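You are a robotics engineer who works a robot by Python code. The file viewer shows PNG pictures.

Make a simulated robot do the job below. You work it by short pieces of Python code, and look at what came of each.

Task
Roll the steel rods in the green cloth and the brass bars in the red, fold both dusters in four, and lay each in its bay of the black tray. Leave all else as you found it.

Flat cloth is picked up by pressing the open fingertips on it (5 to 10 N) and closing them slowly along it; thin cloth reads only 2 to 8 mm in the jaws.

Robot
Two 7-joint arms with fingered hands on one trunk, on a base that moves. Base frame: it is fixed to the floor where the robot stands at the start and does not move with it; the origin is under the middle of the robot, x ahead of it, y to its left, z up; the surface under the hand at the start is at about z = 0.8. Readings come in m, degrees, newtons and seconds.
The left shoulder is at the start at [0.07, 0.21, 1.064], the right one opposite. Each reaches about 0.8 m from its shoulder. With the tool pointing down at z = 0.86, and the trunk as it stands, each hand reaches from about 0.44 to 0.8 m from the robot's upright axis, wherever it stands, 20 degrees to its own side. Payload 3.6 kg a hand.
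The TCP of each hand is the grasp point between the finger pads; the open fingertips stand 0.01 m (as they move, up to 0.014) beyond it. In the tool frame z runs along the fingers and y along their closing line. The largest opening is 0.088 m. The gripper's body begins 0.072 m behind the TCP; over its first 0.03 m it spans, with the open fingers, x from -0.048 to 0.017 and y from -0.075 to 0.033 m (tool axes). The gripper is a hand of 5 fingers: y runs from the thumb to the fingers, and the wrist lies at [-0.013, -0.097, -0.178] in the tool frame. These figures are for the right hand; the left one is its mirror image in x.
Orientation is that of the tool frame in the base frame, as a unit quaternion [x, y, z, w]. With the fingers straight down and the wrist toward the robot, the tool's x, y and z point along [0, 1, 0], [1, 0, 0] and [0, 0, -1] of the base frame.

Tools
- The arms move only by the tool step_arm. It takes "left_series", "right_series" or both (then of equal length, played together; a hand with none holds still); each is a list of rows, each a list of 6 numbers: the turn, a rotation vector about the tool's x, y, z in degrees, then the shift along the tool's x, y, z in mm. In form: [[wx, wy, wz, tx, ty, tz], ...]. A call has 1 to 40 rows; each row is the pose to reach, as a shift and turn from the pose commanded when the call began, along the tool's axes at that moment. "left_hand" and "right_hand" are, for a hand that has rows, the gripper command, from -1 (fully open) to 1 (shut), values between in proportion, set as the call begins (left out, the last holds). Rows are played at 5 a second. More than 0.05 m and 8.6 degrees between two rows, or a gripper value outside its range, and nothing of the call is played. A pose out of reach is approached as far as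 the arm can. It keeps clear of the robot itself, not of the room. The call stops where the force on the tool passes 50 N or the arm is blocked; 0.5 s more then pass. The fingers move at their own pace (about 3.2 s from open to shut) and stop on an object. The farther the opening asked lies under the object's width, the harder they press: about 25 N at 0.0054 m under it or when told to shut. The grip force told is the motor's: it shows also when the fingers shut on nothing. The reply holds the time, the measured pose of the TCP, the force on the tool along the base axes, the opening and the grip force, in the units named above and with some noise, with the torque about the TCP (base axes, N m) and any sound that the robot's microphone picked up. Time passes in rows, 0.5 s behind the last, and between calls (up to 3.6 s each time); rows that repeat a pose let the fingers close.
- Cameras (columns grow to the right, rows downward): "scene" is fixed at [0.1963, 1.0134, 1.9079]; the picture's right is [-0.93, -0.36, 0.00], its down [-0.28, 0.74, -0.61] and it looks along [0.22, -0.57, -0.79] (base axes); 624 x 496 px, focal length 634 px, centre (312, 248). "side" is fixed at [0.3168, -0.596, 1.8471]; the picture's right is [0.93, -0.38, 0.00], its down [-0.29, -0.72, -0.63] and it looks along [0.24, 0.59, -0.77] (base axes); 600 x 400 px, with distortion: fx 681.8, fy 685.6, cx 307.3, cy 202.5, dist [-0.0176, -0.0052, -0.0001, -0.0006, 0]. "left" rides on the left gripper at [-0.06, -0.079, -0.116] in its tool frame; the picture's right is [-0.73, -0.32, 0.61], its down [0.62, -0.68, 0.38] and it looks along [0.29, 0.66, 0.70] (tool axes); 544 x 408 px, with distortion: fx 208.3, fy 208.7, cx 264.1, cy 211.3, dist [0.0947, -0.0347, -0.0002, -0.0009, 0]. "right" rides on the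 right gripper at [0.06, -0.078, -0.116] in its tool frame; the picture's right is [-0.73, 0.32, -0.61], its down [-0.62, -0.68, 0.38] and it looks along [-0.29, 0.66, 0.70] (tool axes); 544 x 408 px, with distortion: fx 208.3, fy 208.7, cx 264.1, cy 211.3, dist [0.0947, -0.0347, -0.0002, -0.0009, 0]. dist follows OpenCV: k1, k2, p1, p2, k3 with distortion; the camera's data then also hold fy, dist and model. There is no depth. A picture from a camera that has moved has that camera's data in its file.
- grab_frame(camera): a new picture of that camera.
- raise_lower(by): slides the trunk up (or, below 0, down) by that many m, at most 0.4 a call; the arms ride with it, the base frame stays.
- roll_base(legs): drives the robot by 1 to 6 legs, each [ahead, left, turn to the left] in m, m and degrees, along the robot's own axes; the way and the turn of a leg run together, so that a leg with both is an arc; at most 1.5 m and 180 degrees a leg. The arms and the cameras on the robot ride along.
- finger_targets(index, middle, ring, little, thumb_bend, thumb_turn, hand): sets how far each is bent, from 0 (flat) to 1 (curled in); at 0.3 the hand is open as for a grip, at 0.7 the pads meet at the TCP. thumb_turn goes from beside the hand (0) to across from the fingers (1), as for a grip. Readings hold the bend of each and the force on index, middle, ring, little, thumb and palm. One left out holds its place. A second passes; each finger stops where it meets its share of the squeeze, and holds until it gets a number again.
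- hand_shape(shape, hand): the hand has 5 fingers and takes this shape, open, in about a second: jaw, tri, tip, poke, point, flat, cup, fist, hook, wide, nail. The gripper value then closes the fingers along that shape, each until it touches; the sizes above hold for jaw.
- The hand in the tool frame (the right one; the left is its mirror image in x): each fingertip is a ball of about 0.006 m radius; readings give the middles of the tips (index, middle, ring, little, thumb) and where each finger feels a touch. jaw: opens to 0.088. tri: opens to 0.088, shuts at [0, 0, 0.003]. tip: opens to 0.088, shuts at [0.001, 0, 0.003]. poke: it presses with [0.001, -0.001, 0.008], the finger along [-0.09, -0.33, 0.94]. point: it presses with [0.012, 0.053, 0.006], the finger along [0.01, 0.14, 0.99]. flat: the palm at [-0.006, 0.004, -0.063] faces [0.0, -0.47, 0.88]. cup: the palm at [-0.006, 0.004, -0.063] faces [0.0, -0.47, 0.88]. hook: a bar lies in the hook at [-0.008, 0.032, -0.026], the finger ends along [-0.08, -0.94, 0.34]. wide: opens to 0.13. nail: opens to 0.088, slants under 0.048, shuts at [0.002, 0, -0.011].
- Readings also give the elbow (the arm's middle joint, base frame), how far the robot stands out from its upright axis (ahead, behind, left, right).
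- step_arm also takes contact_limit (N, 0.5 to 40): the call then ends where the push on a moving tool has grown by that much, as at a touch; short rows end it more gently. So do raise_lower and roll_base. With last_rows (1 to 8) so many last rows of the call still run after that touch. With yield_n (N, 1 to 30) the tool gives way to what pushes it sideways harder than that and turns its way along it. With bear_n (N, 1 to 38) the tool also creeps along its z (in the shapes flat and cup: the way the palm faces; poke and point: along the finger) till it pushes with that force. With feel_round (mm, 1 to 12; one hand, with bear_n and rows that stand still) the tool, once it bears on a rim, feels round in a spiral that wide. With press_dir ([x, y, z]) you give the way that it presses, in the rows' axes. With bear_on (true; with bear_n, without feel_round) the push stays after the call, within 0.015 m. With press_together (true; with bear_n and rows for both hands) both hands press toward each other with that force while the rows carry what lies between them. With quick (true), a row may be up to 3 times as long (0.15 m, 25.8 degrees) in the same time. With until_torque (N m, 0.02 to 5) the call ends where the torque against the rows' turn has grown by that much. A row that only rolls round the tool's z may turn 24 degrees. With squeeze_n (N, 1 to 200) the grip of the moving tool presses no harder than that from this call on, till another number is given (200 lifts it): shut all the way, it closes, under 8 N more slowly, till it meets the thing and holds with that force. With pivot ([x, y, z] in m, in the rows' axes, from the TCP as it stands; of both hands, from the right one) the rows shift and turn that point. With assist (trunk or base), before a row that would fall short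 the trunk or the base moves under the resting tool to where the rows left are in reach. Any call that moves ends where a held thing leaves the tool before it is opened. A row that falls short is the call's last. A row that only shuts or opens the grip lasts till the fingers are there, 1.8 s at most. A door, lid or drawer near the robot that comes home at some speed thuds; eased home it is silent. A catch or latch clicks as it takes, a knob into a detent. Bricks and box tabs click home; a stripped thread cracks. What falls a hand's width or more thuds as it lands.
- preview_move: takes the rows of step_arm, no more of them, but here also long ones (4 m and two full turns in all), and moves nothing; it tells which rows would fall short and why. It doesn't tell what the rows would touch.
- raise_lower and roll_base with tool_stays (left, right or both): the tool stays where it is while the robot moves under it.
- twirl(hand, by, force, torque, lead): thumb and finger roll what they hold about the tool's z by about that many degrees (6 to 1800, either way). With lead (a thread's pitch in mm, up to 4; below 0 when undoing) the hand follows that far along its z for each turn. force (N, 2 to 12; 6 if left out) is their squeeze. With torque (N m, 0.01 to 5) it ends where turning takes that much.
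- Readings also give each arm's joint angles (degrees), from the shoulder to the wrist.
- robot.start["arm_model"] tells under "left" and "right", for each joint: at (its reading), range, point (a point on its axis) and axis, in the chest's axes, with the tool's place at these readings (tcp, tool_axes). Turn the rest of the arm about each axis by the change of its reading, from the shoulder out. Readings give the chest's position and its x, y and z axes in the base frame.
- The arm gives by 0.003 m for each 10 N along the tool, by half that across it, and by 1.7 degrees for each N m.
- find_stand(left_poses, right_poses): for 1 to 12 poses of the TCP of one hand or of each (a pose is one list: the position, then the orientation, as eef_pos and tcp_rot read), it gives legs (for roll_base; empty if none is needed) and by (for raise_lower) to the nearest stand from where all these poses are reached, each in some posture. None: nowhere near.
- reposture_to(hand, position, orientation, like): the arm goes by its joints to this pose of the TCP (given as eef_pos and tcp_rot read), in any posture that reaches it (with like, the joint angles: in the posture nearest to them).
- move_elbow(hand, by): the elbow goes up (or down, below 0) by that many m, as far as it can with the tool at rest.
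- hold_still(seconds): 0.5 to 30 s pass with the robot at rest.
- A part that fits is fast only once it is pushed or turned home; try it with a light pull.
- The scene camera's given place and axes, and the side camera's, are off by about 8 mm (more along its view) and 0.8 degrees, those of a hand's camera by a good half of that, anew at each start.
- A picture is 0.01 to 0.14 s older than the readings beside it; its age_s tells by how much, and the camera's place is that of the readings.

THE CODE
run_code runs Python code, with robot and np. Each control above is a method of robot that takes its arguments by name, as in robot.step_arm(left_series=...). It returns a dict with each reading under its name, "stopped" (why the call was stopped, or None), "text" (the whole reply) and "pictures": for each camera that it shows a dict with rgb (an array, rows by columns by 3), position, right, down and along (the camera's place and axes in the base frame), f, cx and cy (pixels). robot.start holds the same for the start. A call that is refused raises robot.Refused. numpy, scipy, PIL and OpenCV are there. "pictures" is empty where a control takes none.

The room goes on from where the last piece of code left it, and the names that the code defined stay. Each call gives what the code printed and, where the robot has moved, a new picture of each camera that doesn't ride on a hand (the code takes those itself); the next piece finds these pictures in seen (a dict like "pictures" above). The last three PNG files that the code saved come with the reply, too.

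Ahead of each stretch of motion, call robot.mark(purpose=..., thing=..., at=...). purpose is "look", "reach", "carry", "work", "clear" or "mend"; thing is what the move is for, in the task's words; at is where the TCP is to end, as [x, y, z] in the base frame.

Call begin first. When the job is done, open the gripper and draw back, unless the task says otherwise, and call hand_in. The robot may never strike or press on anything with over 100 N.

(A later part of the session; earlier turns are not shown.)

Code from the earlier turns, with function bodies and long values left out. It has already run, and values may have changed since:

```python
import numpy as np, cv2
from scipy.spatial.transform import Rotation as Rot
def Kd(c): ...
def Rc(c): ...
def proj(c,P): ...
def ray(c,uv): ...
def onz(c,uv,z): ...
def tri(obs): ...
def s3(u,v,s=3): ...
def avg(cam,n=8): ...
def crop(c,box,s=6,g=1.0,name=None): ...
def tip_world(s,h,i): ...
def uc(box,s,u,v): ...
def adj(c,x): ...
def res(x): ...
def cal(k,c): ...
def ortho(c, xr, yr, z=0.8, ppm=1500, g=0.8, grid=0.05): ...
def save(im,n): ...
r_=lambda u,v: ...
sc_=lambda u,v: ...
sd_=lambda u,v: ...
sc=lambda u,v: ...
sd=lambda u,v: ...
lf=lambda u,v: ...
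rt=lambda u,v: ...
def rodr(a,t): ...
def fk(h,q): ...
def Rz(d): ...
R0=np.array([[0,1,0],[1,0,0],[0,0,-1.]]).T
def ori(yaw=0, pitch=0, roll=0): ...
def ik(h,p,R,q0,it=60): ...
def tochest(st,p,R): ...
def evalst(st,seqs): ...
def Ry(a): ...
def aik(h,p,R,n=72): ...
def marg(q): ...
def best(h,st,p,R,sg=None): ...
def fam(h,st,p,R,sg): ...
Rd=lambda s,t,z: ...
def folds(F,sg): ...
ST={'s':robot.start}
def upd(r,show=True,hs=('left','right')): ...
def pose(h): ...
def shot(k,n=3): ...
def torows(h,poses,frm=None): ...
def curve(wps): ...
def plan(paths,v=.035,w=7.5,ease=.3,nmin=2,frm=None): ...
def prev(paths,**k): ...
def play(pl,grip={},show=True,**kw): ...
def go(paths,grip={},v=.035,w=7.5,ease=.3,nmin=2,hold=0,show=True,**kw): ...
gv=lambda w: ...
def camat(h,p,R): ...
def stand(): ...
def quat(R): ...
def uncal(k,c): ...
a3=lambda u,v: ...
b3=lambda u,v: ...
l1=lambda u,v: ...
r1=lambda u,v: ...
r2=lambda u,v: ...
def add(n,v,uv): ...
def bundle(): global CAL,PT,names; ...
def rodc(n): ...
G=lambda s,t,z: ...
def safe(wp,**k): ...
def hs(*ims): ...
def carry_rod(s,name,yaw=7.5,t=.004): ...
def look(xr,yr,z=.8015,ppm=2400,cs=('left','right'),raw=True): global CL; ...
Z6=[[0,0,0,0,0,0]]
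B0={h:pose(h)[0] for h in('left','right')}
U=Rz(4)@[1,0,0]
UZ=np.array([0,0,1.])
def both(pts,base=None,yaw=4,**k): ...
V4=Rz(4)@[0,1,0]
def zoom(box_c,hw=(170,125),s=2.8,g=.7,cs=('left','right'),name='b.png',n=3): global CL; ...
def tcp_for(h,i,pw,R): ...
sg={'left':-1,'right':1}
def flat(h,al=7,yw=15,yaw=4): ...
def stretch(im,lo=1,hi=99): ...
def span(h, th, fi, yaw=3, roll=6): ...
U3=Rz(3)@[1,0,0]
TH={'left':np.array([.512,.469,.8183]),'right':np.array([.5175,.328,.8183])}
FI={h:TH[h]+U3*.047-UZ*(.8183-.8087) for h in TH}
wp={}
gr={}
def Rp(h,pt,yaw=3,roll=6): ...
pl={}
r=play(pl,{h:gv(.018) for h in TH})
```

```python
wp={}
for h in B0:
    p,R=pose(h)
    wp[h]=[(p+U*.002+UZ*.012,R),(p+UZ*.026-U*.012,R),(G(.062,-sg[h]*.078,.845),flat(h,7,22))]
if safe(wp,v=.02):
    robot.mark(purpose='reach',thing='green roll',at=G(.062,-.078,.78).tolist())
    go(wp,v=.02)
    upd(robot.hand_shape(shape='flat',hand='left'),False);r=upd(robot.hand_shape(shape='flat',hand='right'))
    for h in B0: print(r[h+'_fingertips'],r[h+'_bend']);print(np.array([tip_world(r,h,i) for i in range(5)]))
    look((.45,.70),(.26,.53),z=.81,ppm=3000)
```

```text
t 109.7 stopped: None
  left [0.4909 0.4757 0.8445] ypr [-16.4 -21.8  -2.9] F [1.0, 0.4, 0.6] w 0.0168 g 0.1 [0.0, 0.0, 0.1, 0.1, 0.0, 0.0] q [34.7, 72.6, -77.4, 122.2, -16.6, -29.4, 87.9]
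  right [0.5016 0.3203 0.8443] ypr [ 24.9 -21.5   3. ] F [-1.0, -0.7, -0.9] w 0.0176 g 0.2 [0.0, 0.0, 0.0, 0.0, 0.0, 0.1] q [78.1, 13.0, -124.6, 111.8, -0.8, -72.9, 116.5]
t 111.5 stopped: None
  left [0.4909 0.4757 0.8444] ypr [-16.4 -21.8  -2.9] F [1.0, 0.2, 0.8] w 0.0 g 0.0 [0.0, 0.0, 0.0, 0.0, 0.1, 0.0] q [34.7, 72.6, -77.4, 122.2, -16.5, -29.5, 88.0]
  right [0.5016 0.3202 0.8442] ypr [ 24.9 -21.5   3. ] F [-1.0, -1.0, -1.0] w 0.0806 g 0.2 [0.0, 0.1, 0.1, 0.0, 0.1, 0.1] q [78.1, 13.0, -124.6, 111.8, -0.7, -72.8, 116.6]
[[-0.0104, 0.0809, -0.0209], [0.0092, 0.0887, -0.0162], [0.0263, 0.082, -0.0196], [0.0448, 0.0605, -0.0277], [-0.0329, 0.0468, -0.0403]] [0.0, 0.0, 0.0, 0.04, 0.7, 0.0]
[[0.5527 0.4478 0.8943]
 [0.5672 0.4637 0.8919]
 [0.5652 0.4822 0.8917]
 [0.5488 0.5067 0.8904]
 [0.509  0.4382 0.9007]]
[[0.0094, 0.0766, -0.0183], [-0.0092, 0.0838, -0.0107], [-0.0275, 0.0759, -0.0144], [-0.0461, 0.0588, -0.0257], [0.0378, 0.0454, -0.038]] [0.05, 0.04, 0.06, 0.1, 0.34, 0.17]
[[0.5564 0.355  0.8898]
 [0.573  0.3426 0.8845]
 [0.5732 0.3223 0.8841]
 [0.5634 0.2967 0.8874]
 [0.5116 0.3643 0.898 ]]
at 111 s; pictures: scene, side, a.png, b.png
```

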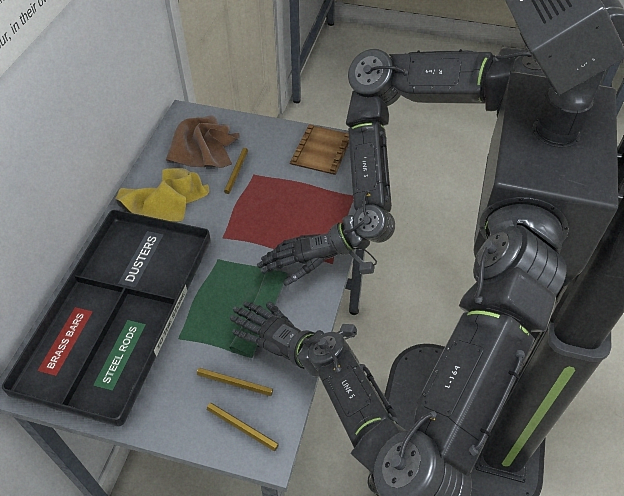

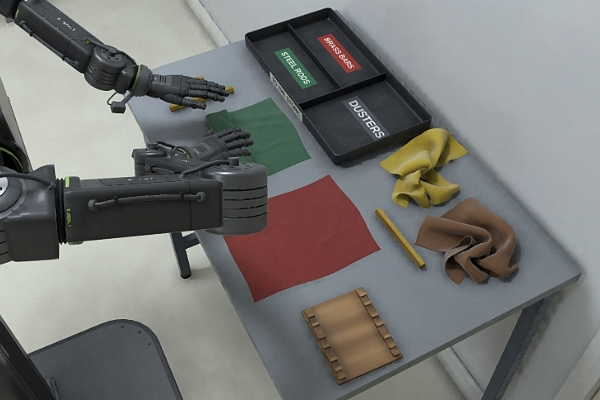

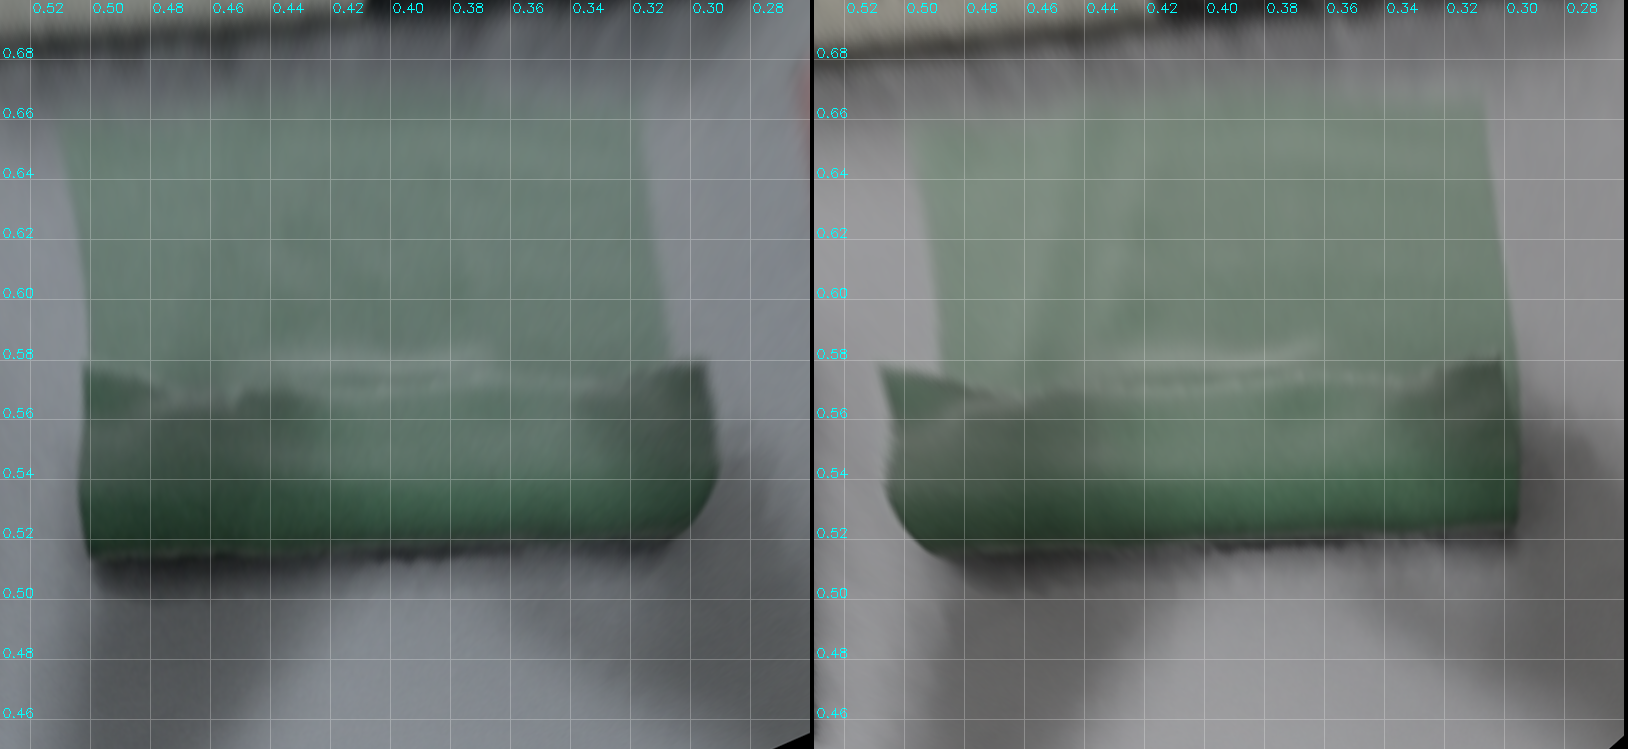

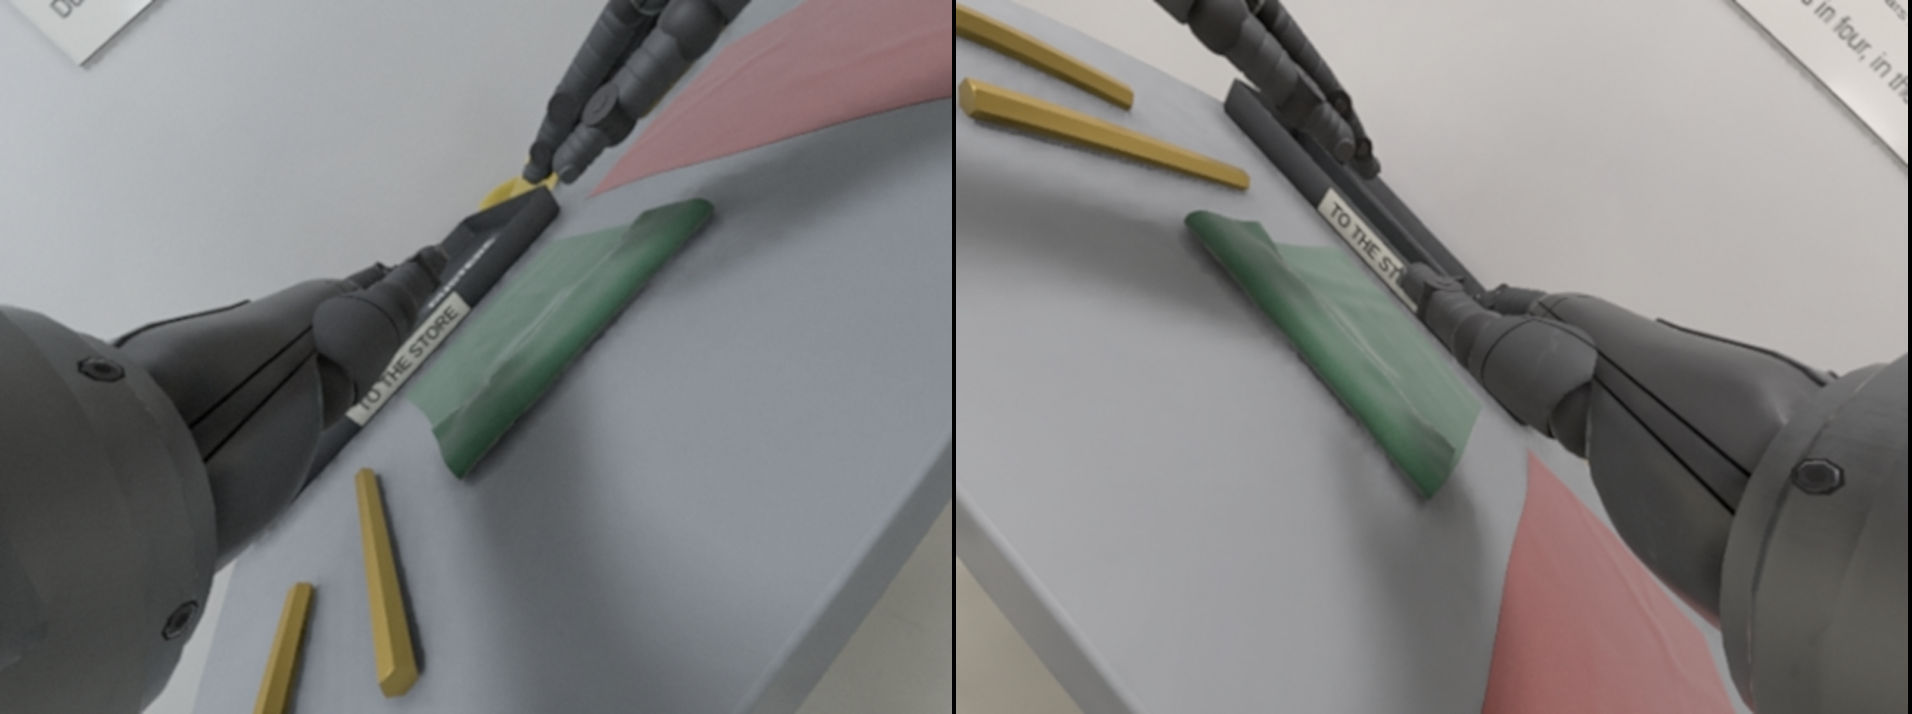

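```python
zoom([.55,.4,.81],hw=(60,60),s=7.5,cs=('scene','side'),n=8,g=.7,name='a.png')
zoom([.55,.4,.81],hw=(105,95),s=4.5,n=6,g=.6,name='b.png')
```

```text
scene box 199 250 s 7.5
side box 171 83 s 7.5
left box 212 94 s 4.5
right box 109 99 s 4.5
at 111 s; pictures: a.png, b.png
```

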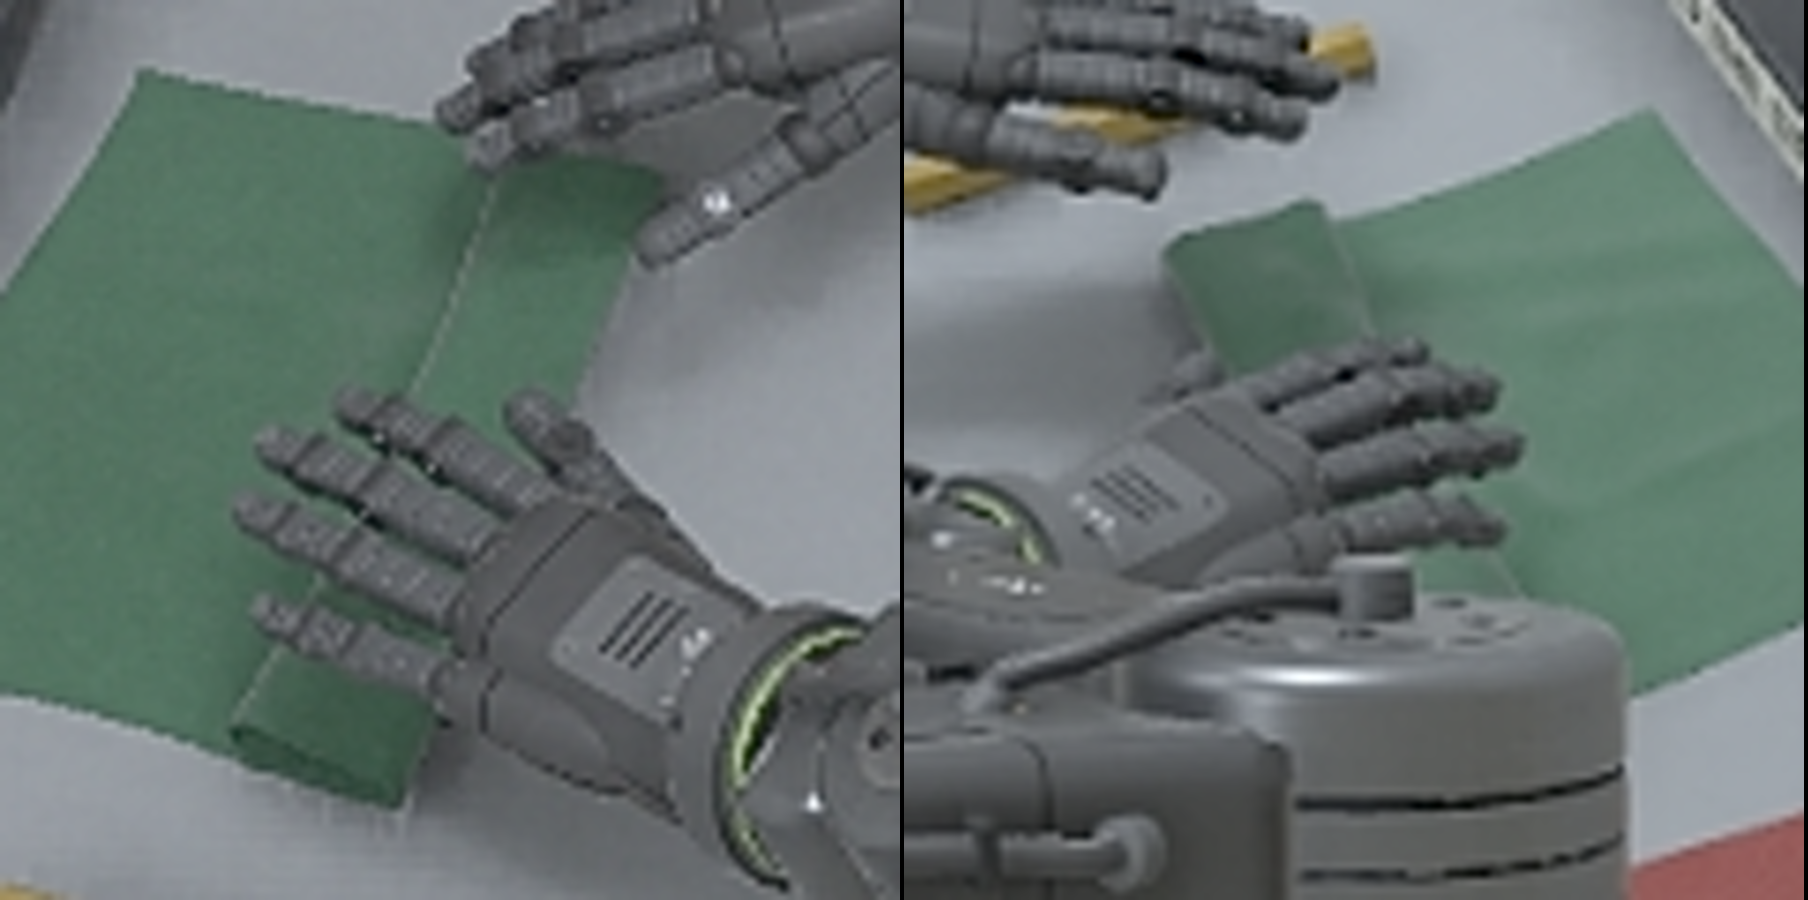

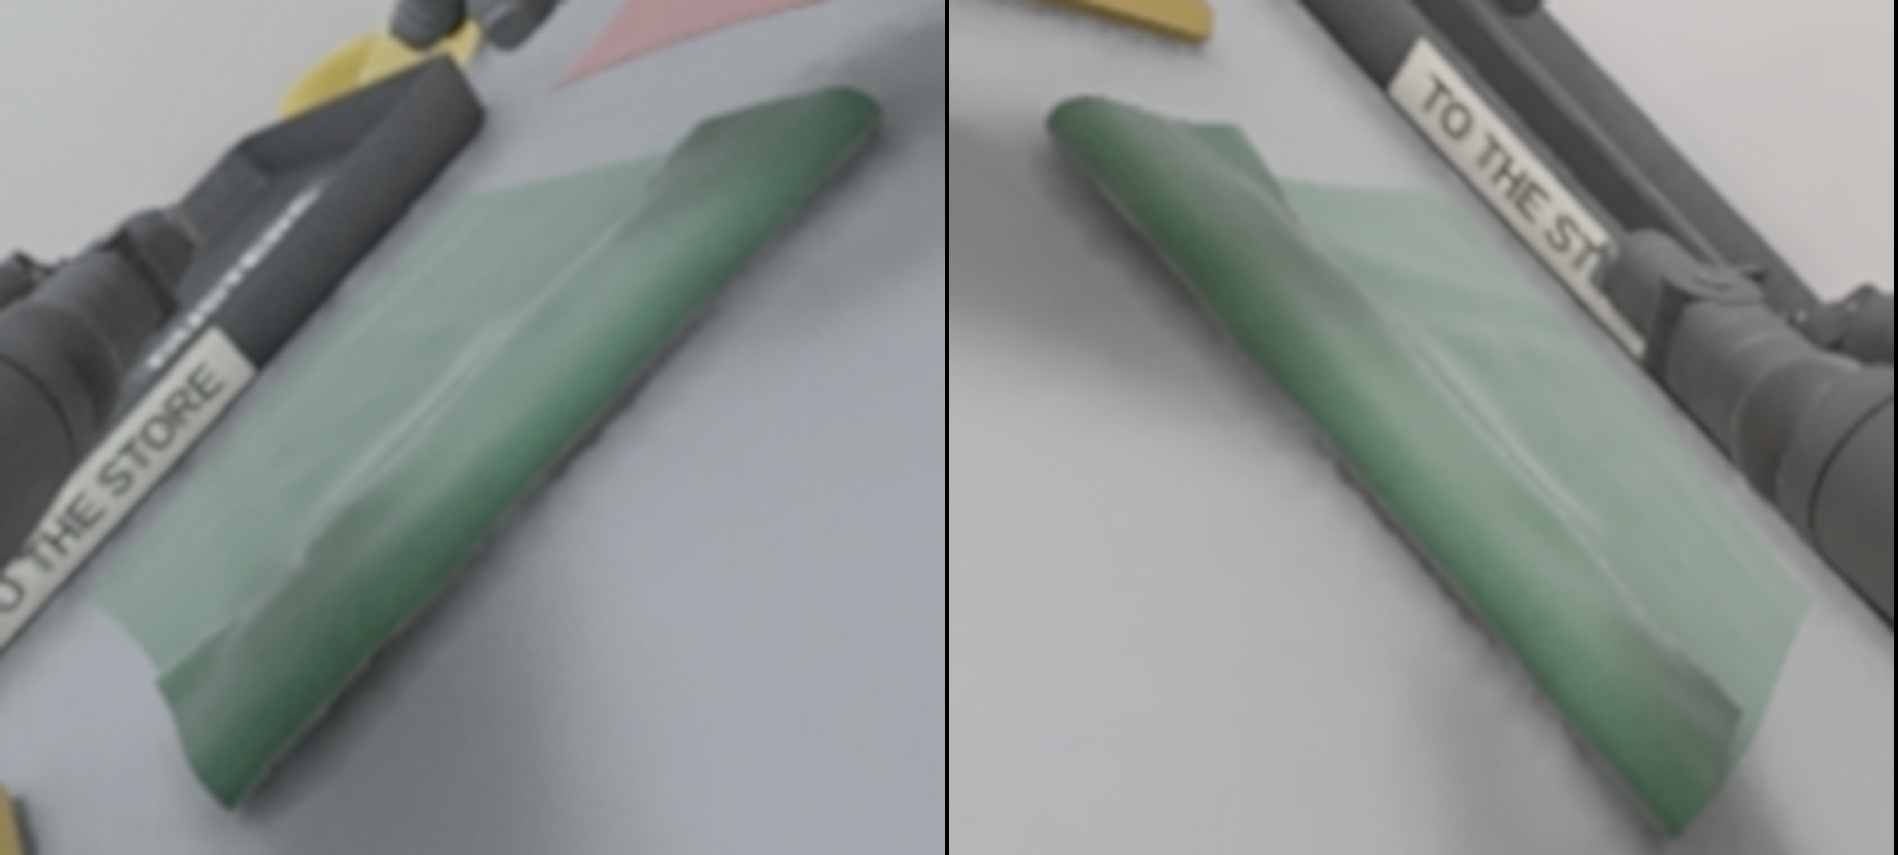

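```python
U3=Rz(3)@[1,0,0]
TIPF={'left':np.array([.0092,.0887,-.0162]),'right':np.array([-.0092,.0887,-.0162])}
def flat_at(h,tip,al=7,yw=22): R=flat(h,al,yw);return (np.array(tip)-R@TIPF[h],R)
wp={'left':[flat_at('left',(.564,.452,.826))],'right':[flat_at('right',(.569,.350,.826))]}
wp2={h:wp[h]+[(wp[h][0][0]-UZ*.006,wp[h][0][1]),(wp[h][0][0]+U3*.11-UZ*.013,wp[h][0][1])] for h in wp}
if safe(wp2,v=.02):
    robot.mark(purpose='work',thing='roll the steel rods in the green cloth',at=wp2['right'][-1][0].tolist())
    go(wp,v=.018)
    r=upd(robot.step_arm(left_series=Z6*5,right_series=Z6*5,bear_n=4))
    for h in B0: print(np.array([tip_world(r,h,i) for i in range(5)]))
    zoom([.55,.4,.81],hw=(170,125),s=2.8,g=.6)
```

```text
t 113.0 stopped: None
  left [0.4871 0.4646 0.7789] ypr [-16.9 -21.3  -2.8] F [0.4, 0.0, 1.0] w 0.0 g 0.0 [0.0, 0.1, 0.0, 0.1, 0.0, 0.0] q [26.4, 64.5, -75.4, 112.2, -29.7, -27.6, 94.9]
  right [0.4949 0.3267 0.7789] ypr [ 24.9 -21.5   3. ] F [-0.3, -0.1, 0.0] w 0.0 g 0.1 [0.1, 0.0, 0.1, 0.0, 0.0, 0.1] q [63.6, 13.2, -120.4, 100.9, -10.6, -69.0, 112.4]
t 114.6 stopped: None
  left [0.487  0.465  0.7754] ypr [-16.9 -21.3  -2.8] F [0.6, -0.5, 0.7] w 0.0 g 0.1 [0.0, 0.0, 0.0, 0.0, 0.1, 0.0] q [25.9, 64.1, -75.1, 111.5, -30.4, -27.3, 95.3]
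  right [0.4942 0.3266 0.7729] ypr [ 24.9 -21.5   3. ] F [-0.7, -1.0, 0.1] w 0.0 g 0.0 [0.1, 0.0, 0.0, 0.1, 0.0, 0.0] q [62.8, 13.0, -120.5, 99.9, -11.5, -68.6, 112.7]
[[0.5496 0.4363 0.8259]
 [0.5635 0.4521 0.8223]
 [0.5616 0.4707 0.8223]
 [0.5471 0.4961 0.8216]
 [0.5056 0.4257 0.8314]]
[[0.5506 0.3621 0.818 ]
 [0.5687 0.35   0.8198]
 [0.571  0.3308 0.823 ]
 [0.5583 0.3034 0.8215]
 [0.5076 0.3671 0.828 ]]
left box 97 22 s 2.8
right box 94 22 s 2.8
at 115 s; pictures: scene, side, b.png
```

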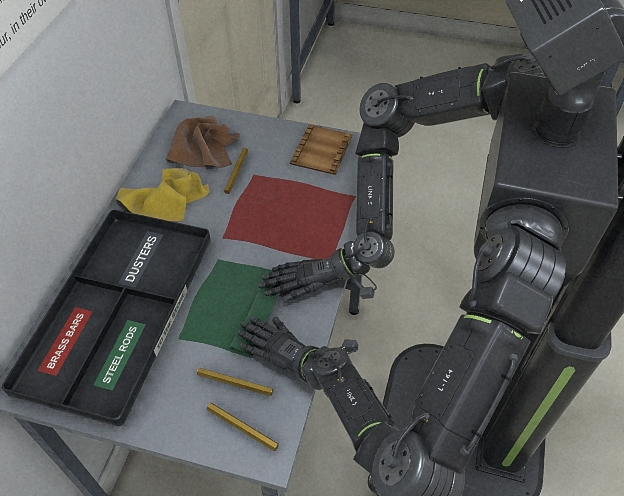

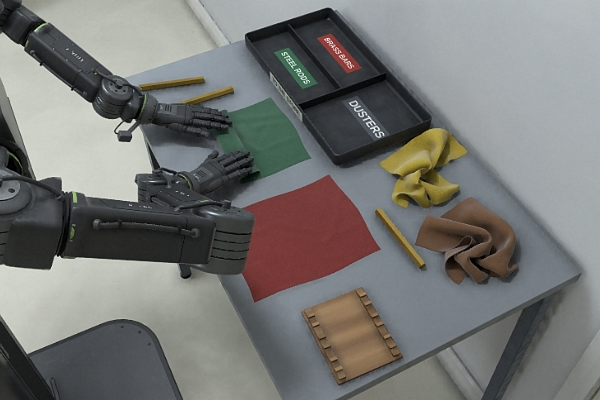

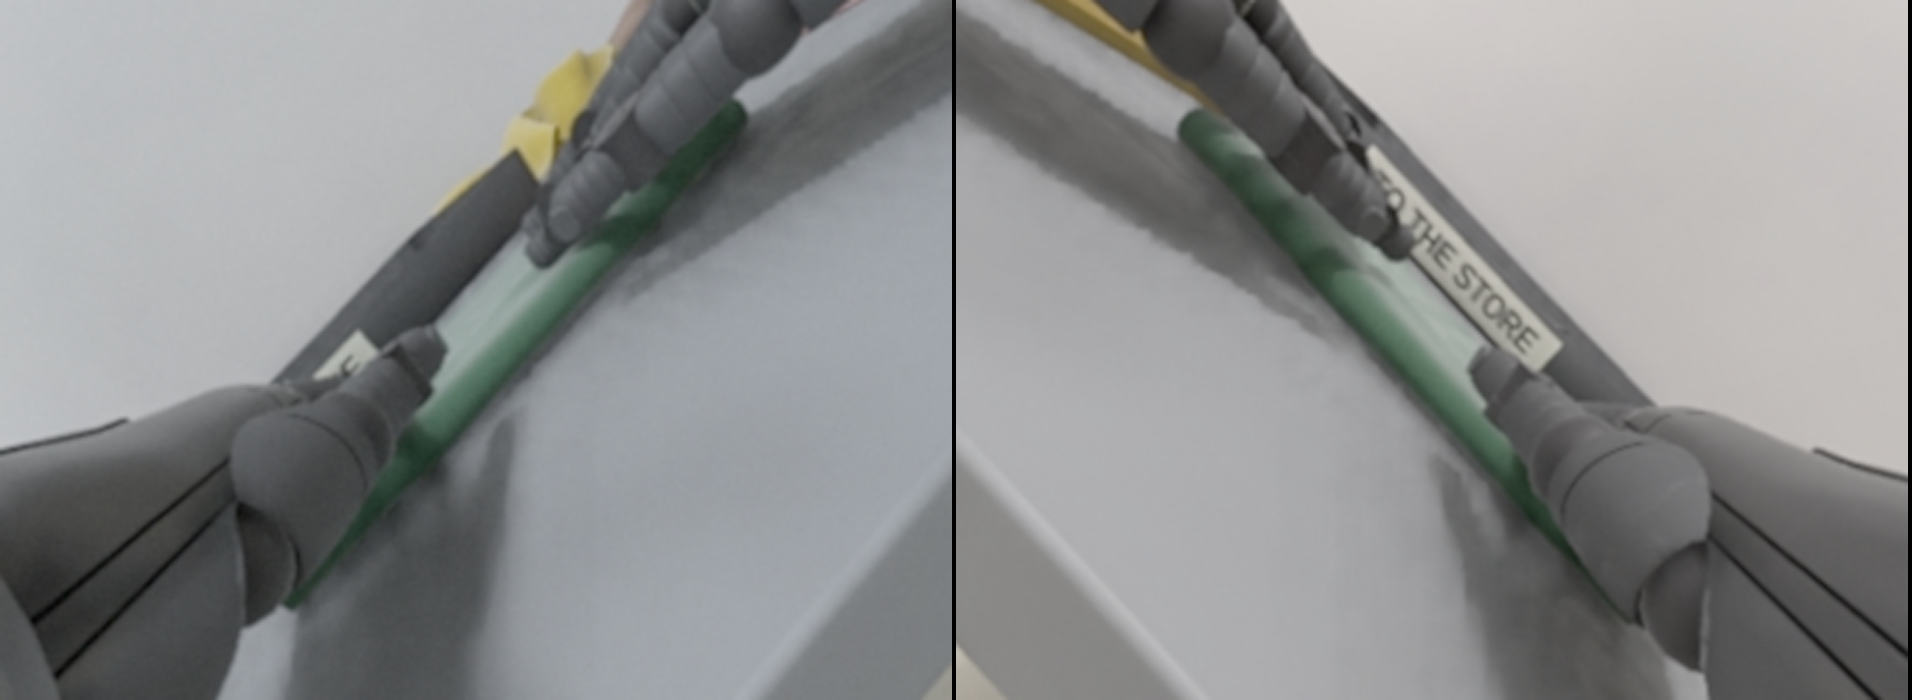

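```python
def stroke(L,dn,step=.008,al=7,Ud=None,bear=4,pre=3):
    Ud=U3 if Ud is None else Ud
    pl={};n=int(np.ceil(L/step))
    for h in dn:
        p,R=pose(h);pl[h]=[(p-UZ*dn[h]*min(1,(i+1)/2),R) for i in range(pre)]
        ss=np.r_[.35,.7,np.ones(n-2),.7,.35];ss=np.cumsum(ss)/ss.sum()*L
        pl[h]+=[(p-UZ*dn[h]+Ud*s-UZ*s*np.tan(np.radians(al))/2,R) for s in ss]
    r=play(pl,bear_n=bear)
    for h in dn: print(np.array([tip_world(r,h,i) for i in range(5)]).round(3).tolist())
    return r
r=stroke(.11,{'left':.004,'right':.002})
zoom([.6,.4,.81],hw=(170,125),s=2.8,g=.6);zoom([.6,.4,.81],hw=(60,60),s=7.5,cs=('scene','side'),n=5,g=.7,name='a.png')
```

```text
t 119.2 stopped: None
  left [0.5961 0.4696 0.7621] ypr [-16.8 -21.8  -3.2] F [-0.2, -1.0, 8.0] w 0.0 g 0.1 [0.0, 0.1, 0.0, 0.1, 0.3, 0.1] q [39.8, 51.1, -78.6, 88.4, -17.2, -16.1, 87.4]
  right [0.6028 0.3325 0.7622] ypr [ 24.8 -21.9   3.4] F [-1.1, -0.5, 8.8] w 0.0 g 0.1 [0.0, 0.0, 0.1, 0.0, 0.6, 0.0] q [63.4, 10.5, -114.8, 77.5, -9.0, -47.4, 110.8]
[[0.658, 0.441, 0.811], [0.672, 0.457, 0.81], [0.67, 0.476, 0.809], [0.656, 0.501, 0.812], [0.614, 0.43, 0.819]]
[[0.658, 0.368, 0.806], [0.676, 0.355, 0.811], [0.679, 0.336, 0.813], [0.667, 0.309, 0.811], [0.615, 0.373, 0.818]]
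left box 118 4 s 2.8
right box 74 8 s 2.8
scene box 177 243 s 7.5
side box 193 76 s 7.5
at 120 s; pictures: scene, side, b.png, a.png
```

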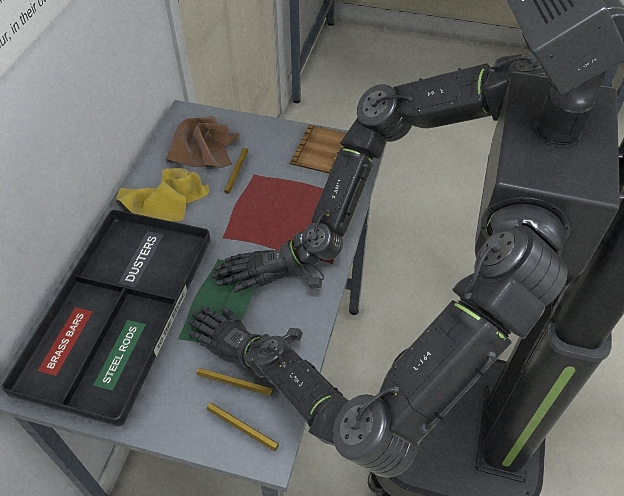

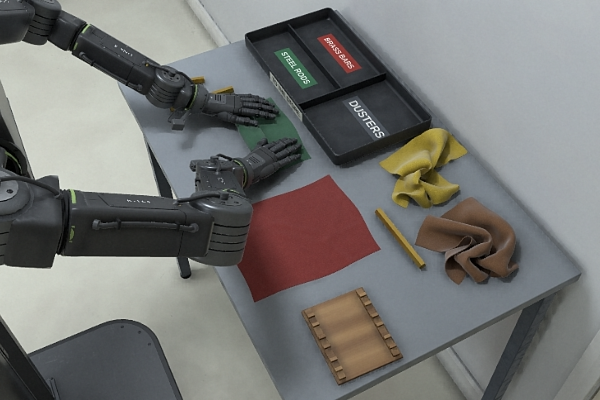

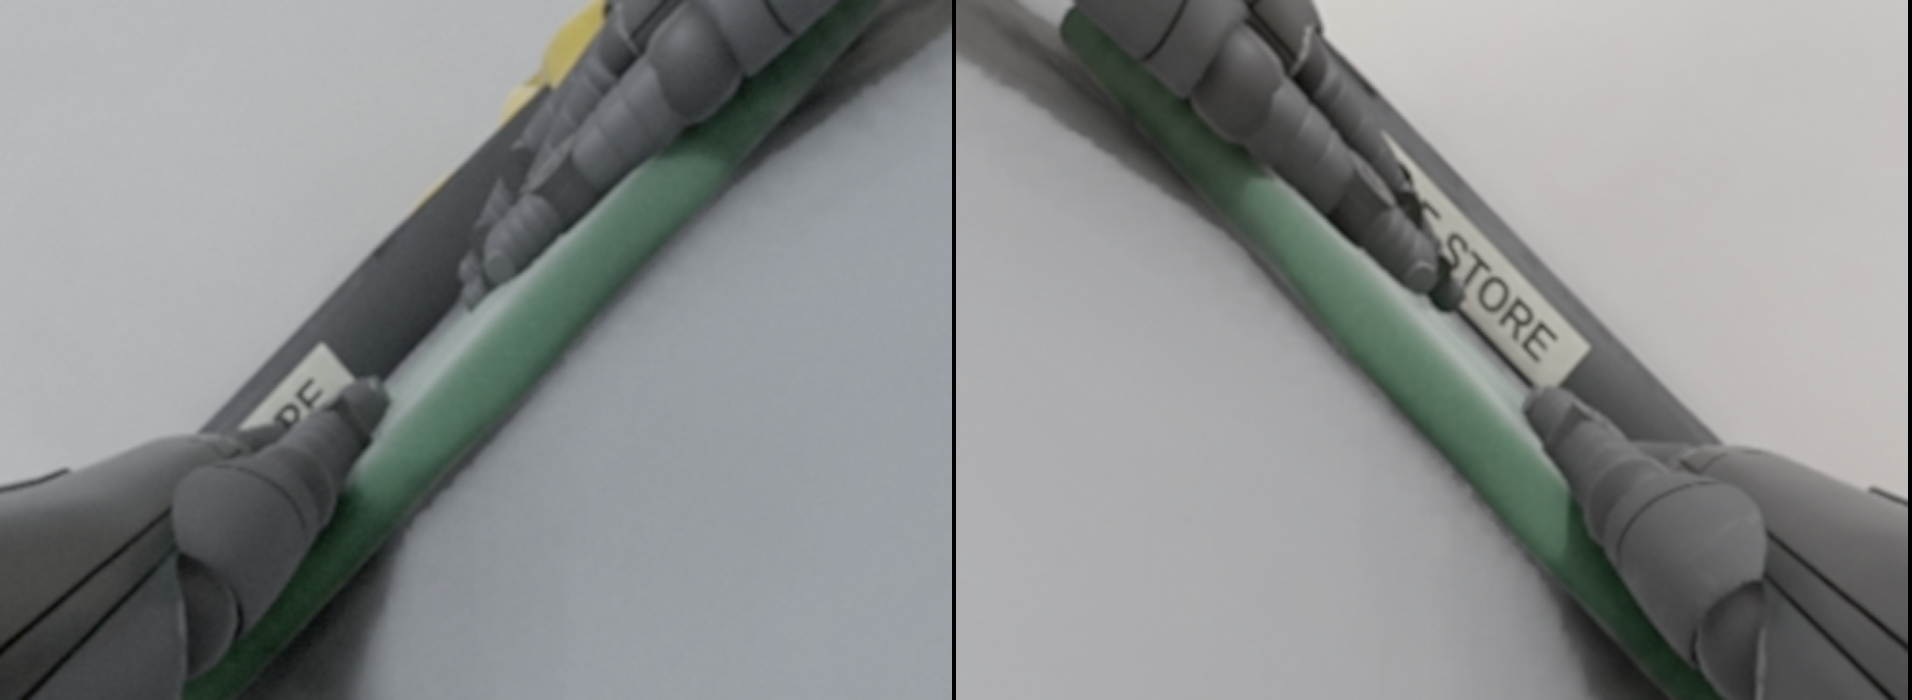

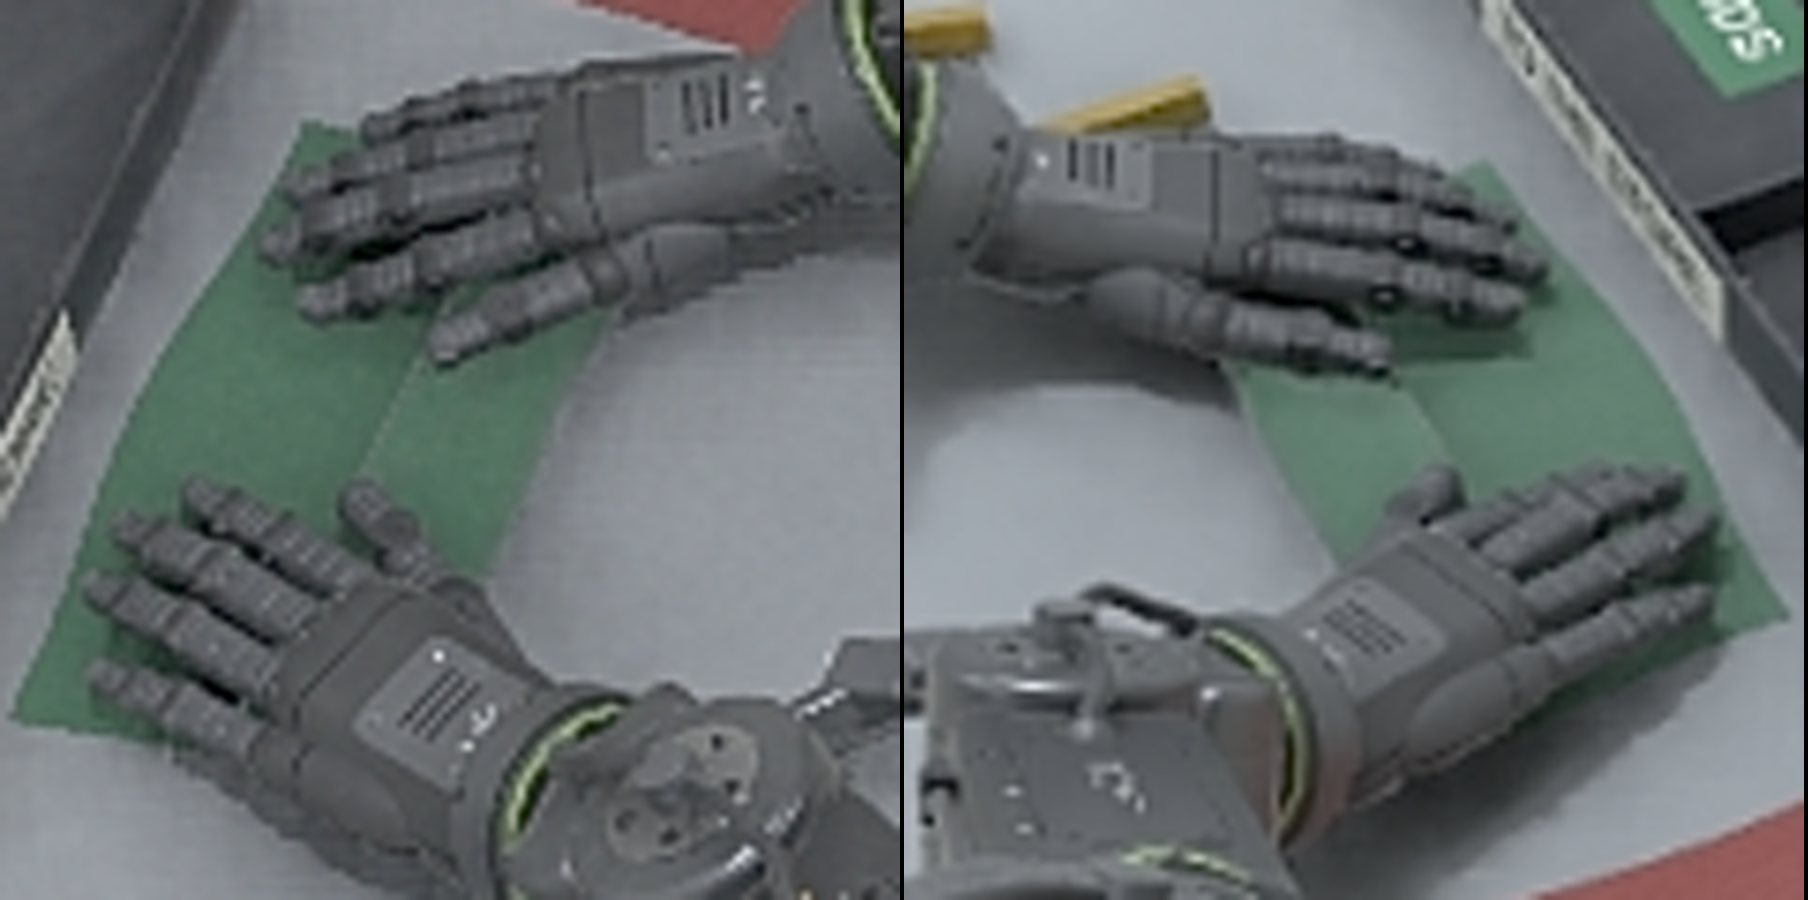

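```python
wp={}
for h,tip in (('left',(.600,.452,.829)),('right',(.606,.352,.831))):
    p,R=pose(h);p2,R2=flat_at(h,tip,9)
    wp[h]=[(p+UZ*.016,R),(p+UZ*.025-U3*.03,R),(p2+UZ*.003+U3*.008,R2),(p2,R2)]
robot.mark(purpose='work',thing='roll the steel rods in the green cloth',at=(wp['right'][-1][0]+U3*.09).tolist())
r=go(wp,v=.02)
zoom([.6,.4,.81],hw=(170,125),s=2.8,g=.6)
CL={k:shot(k,5) for k in('scene','side')};save(hs(*[stretch(ortho(CL[k],(.53,.73),(.27,.53),z=.806,ppm=3400,grid=.02)) for k in ('scene','side')]),'a.png')
```

```text
t 122.5 stopped: None
  left [0.5222 0.4653 0.7812] ypr [-16.5 -19.3  -3.2] F [0.6, -0.6, 0.7] w 0.0 g 0.0 [0.1, 0.0, 0.0, 0.0, 0.0, 0.0] q [34.9, 61.5, -79.1, 107.3, -16.8, -25.5, 86.9]
  right [0.5311 0.3289 0.7822] ypr [ 24.2 -19.4   3.1] F [-1.3, -0.9, 0.1] w 0.0 g 0.1 [0.0, 0.0, 0.0, 0.0, 0.1, 0.0] q [64.4, 13.8, -116.2, 95.8, -5.9, -62.2, 108.3]
left box 95 24 s 2.8
right box 96 29 s 2.8
at 123 s; pictures: scene, side, b.png, a.png
```

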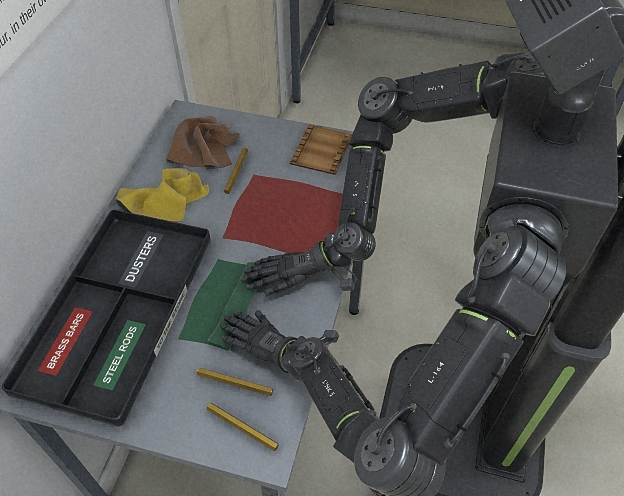

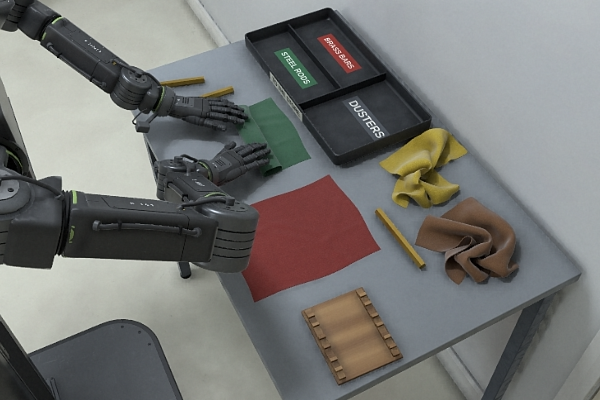

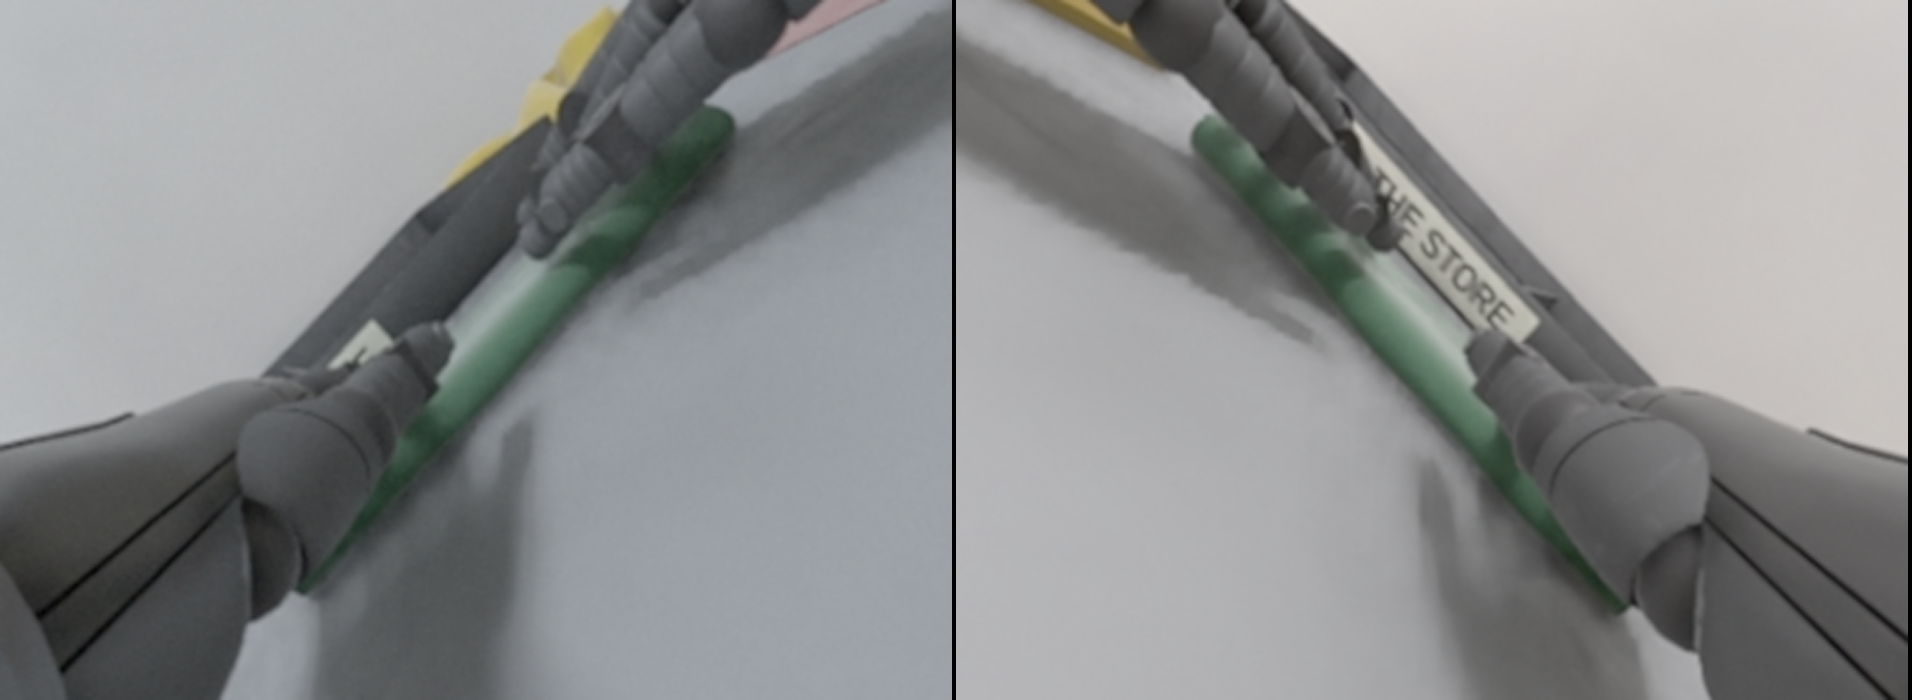

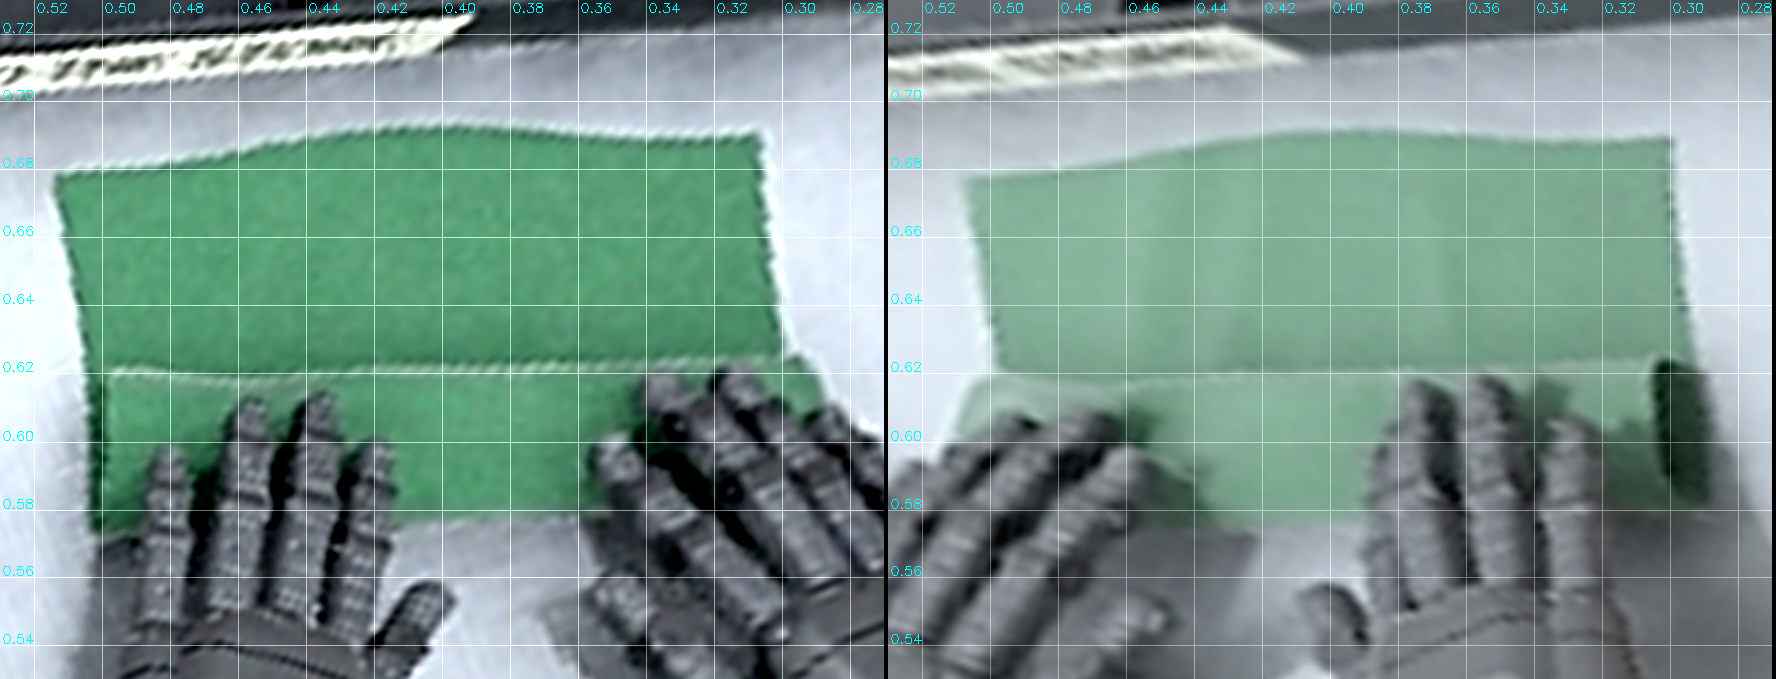

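```python
r=stroke(.093,{'left':.0095,'right':.0095},al=9)
wp={}
for h in B0:
    p,R=pose(h);wp[h]=[(p+UZ*.016,R),(p+UZ*.04-U3*.04,R),(p+UZ*.09-U3*.09-sg[h]*V4*.02,R)]
robot.mark(purpose='clear',thing='green roll',at=wp['right'][-1][0].tolist())
r=go(wp,v=.025)
zoom([.64,.4,.81],hw=(120,100),s=3.9,g=.6)
CL={k:shot(k,5) for k in('scene','side')};save(hs(*[stretch(ortho(CL[k],(.53,.73),(.27,.53),z=.806,ppm=3400,grid=.02)) for k in ('scene','side')]),'a.png')
```

```text
t 126.6 stopped: None
  left [0.6149 0.4693 0.7633] ypr [-16.5 -19.7  -3.5] F [0.8, -0.6, 4.8] w 0.0 g 0.1 [0.0, 0.1, 0.1, 0.0, 0.0, 0.0] q [45.3, 49.0, -82.8, 84.7, -6.9, -15.3, 80.9]
  right [0.6233 0.3345 0.7627] ypr [ 24.1 -20.    3.3] F [-0.6, 0.8, 6.3] w 0.0806 g 0.1 [0.0, 0.0, 0.1, 0.0, 0.0, 0.0] q [63.1, 9.3, -111.8, 72.6, -4.3, -43.3, 105.6]
[[0.679, 0.441, 0.81], [0.692, 0.455, 0.808], [0.691, 0.477, 0.808], [0.676, 0.501, 0.811], [0.635, 0.43, 0.819]]
[[0.681, 0.371, 0.808], [0.698, 0.358, 0.808], [0.7, 0.337, 0.808], [0.688, 0.311, 0.81], [0.638, 0.376, 0.819]]
t 128.8 stopped: None
  left [0.523  0.4847 0.8515] ypr [-16.5 -19.3  -3.2] F [1.0, -0.5, 0.4] w 0.0806 g 0.1 [0.0, 0.0, 0.0, 0.1, 0.1, 0.0] q [46.4, 70.8, -83.7, 117.4, -2.0, -26.6, 79.0]
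  right [0.535  0.3097 0.8504] ypr [ 24.3 -19.5   3. ] F [-0.6, -0.8, -0.5] w 0.0 g 0.0 [0.0, 0.0, 0.1, 0.1, 0.1, 0.1] q [70.8, 20.8, -111.8, 108.9, 1.0, -66.2, 101.9]
left box 178 76 s 3.9
right box 114 83 s 3.9
at 129 s; pictures: scene, side, b.png, a.png
```

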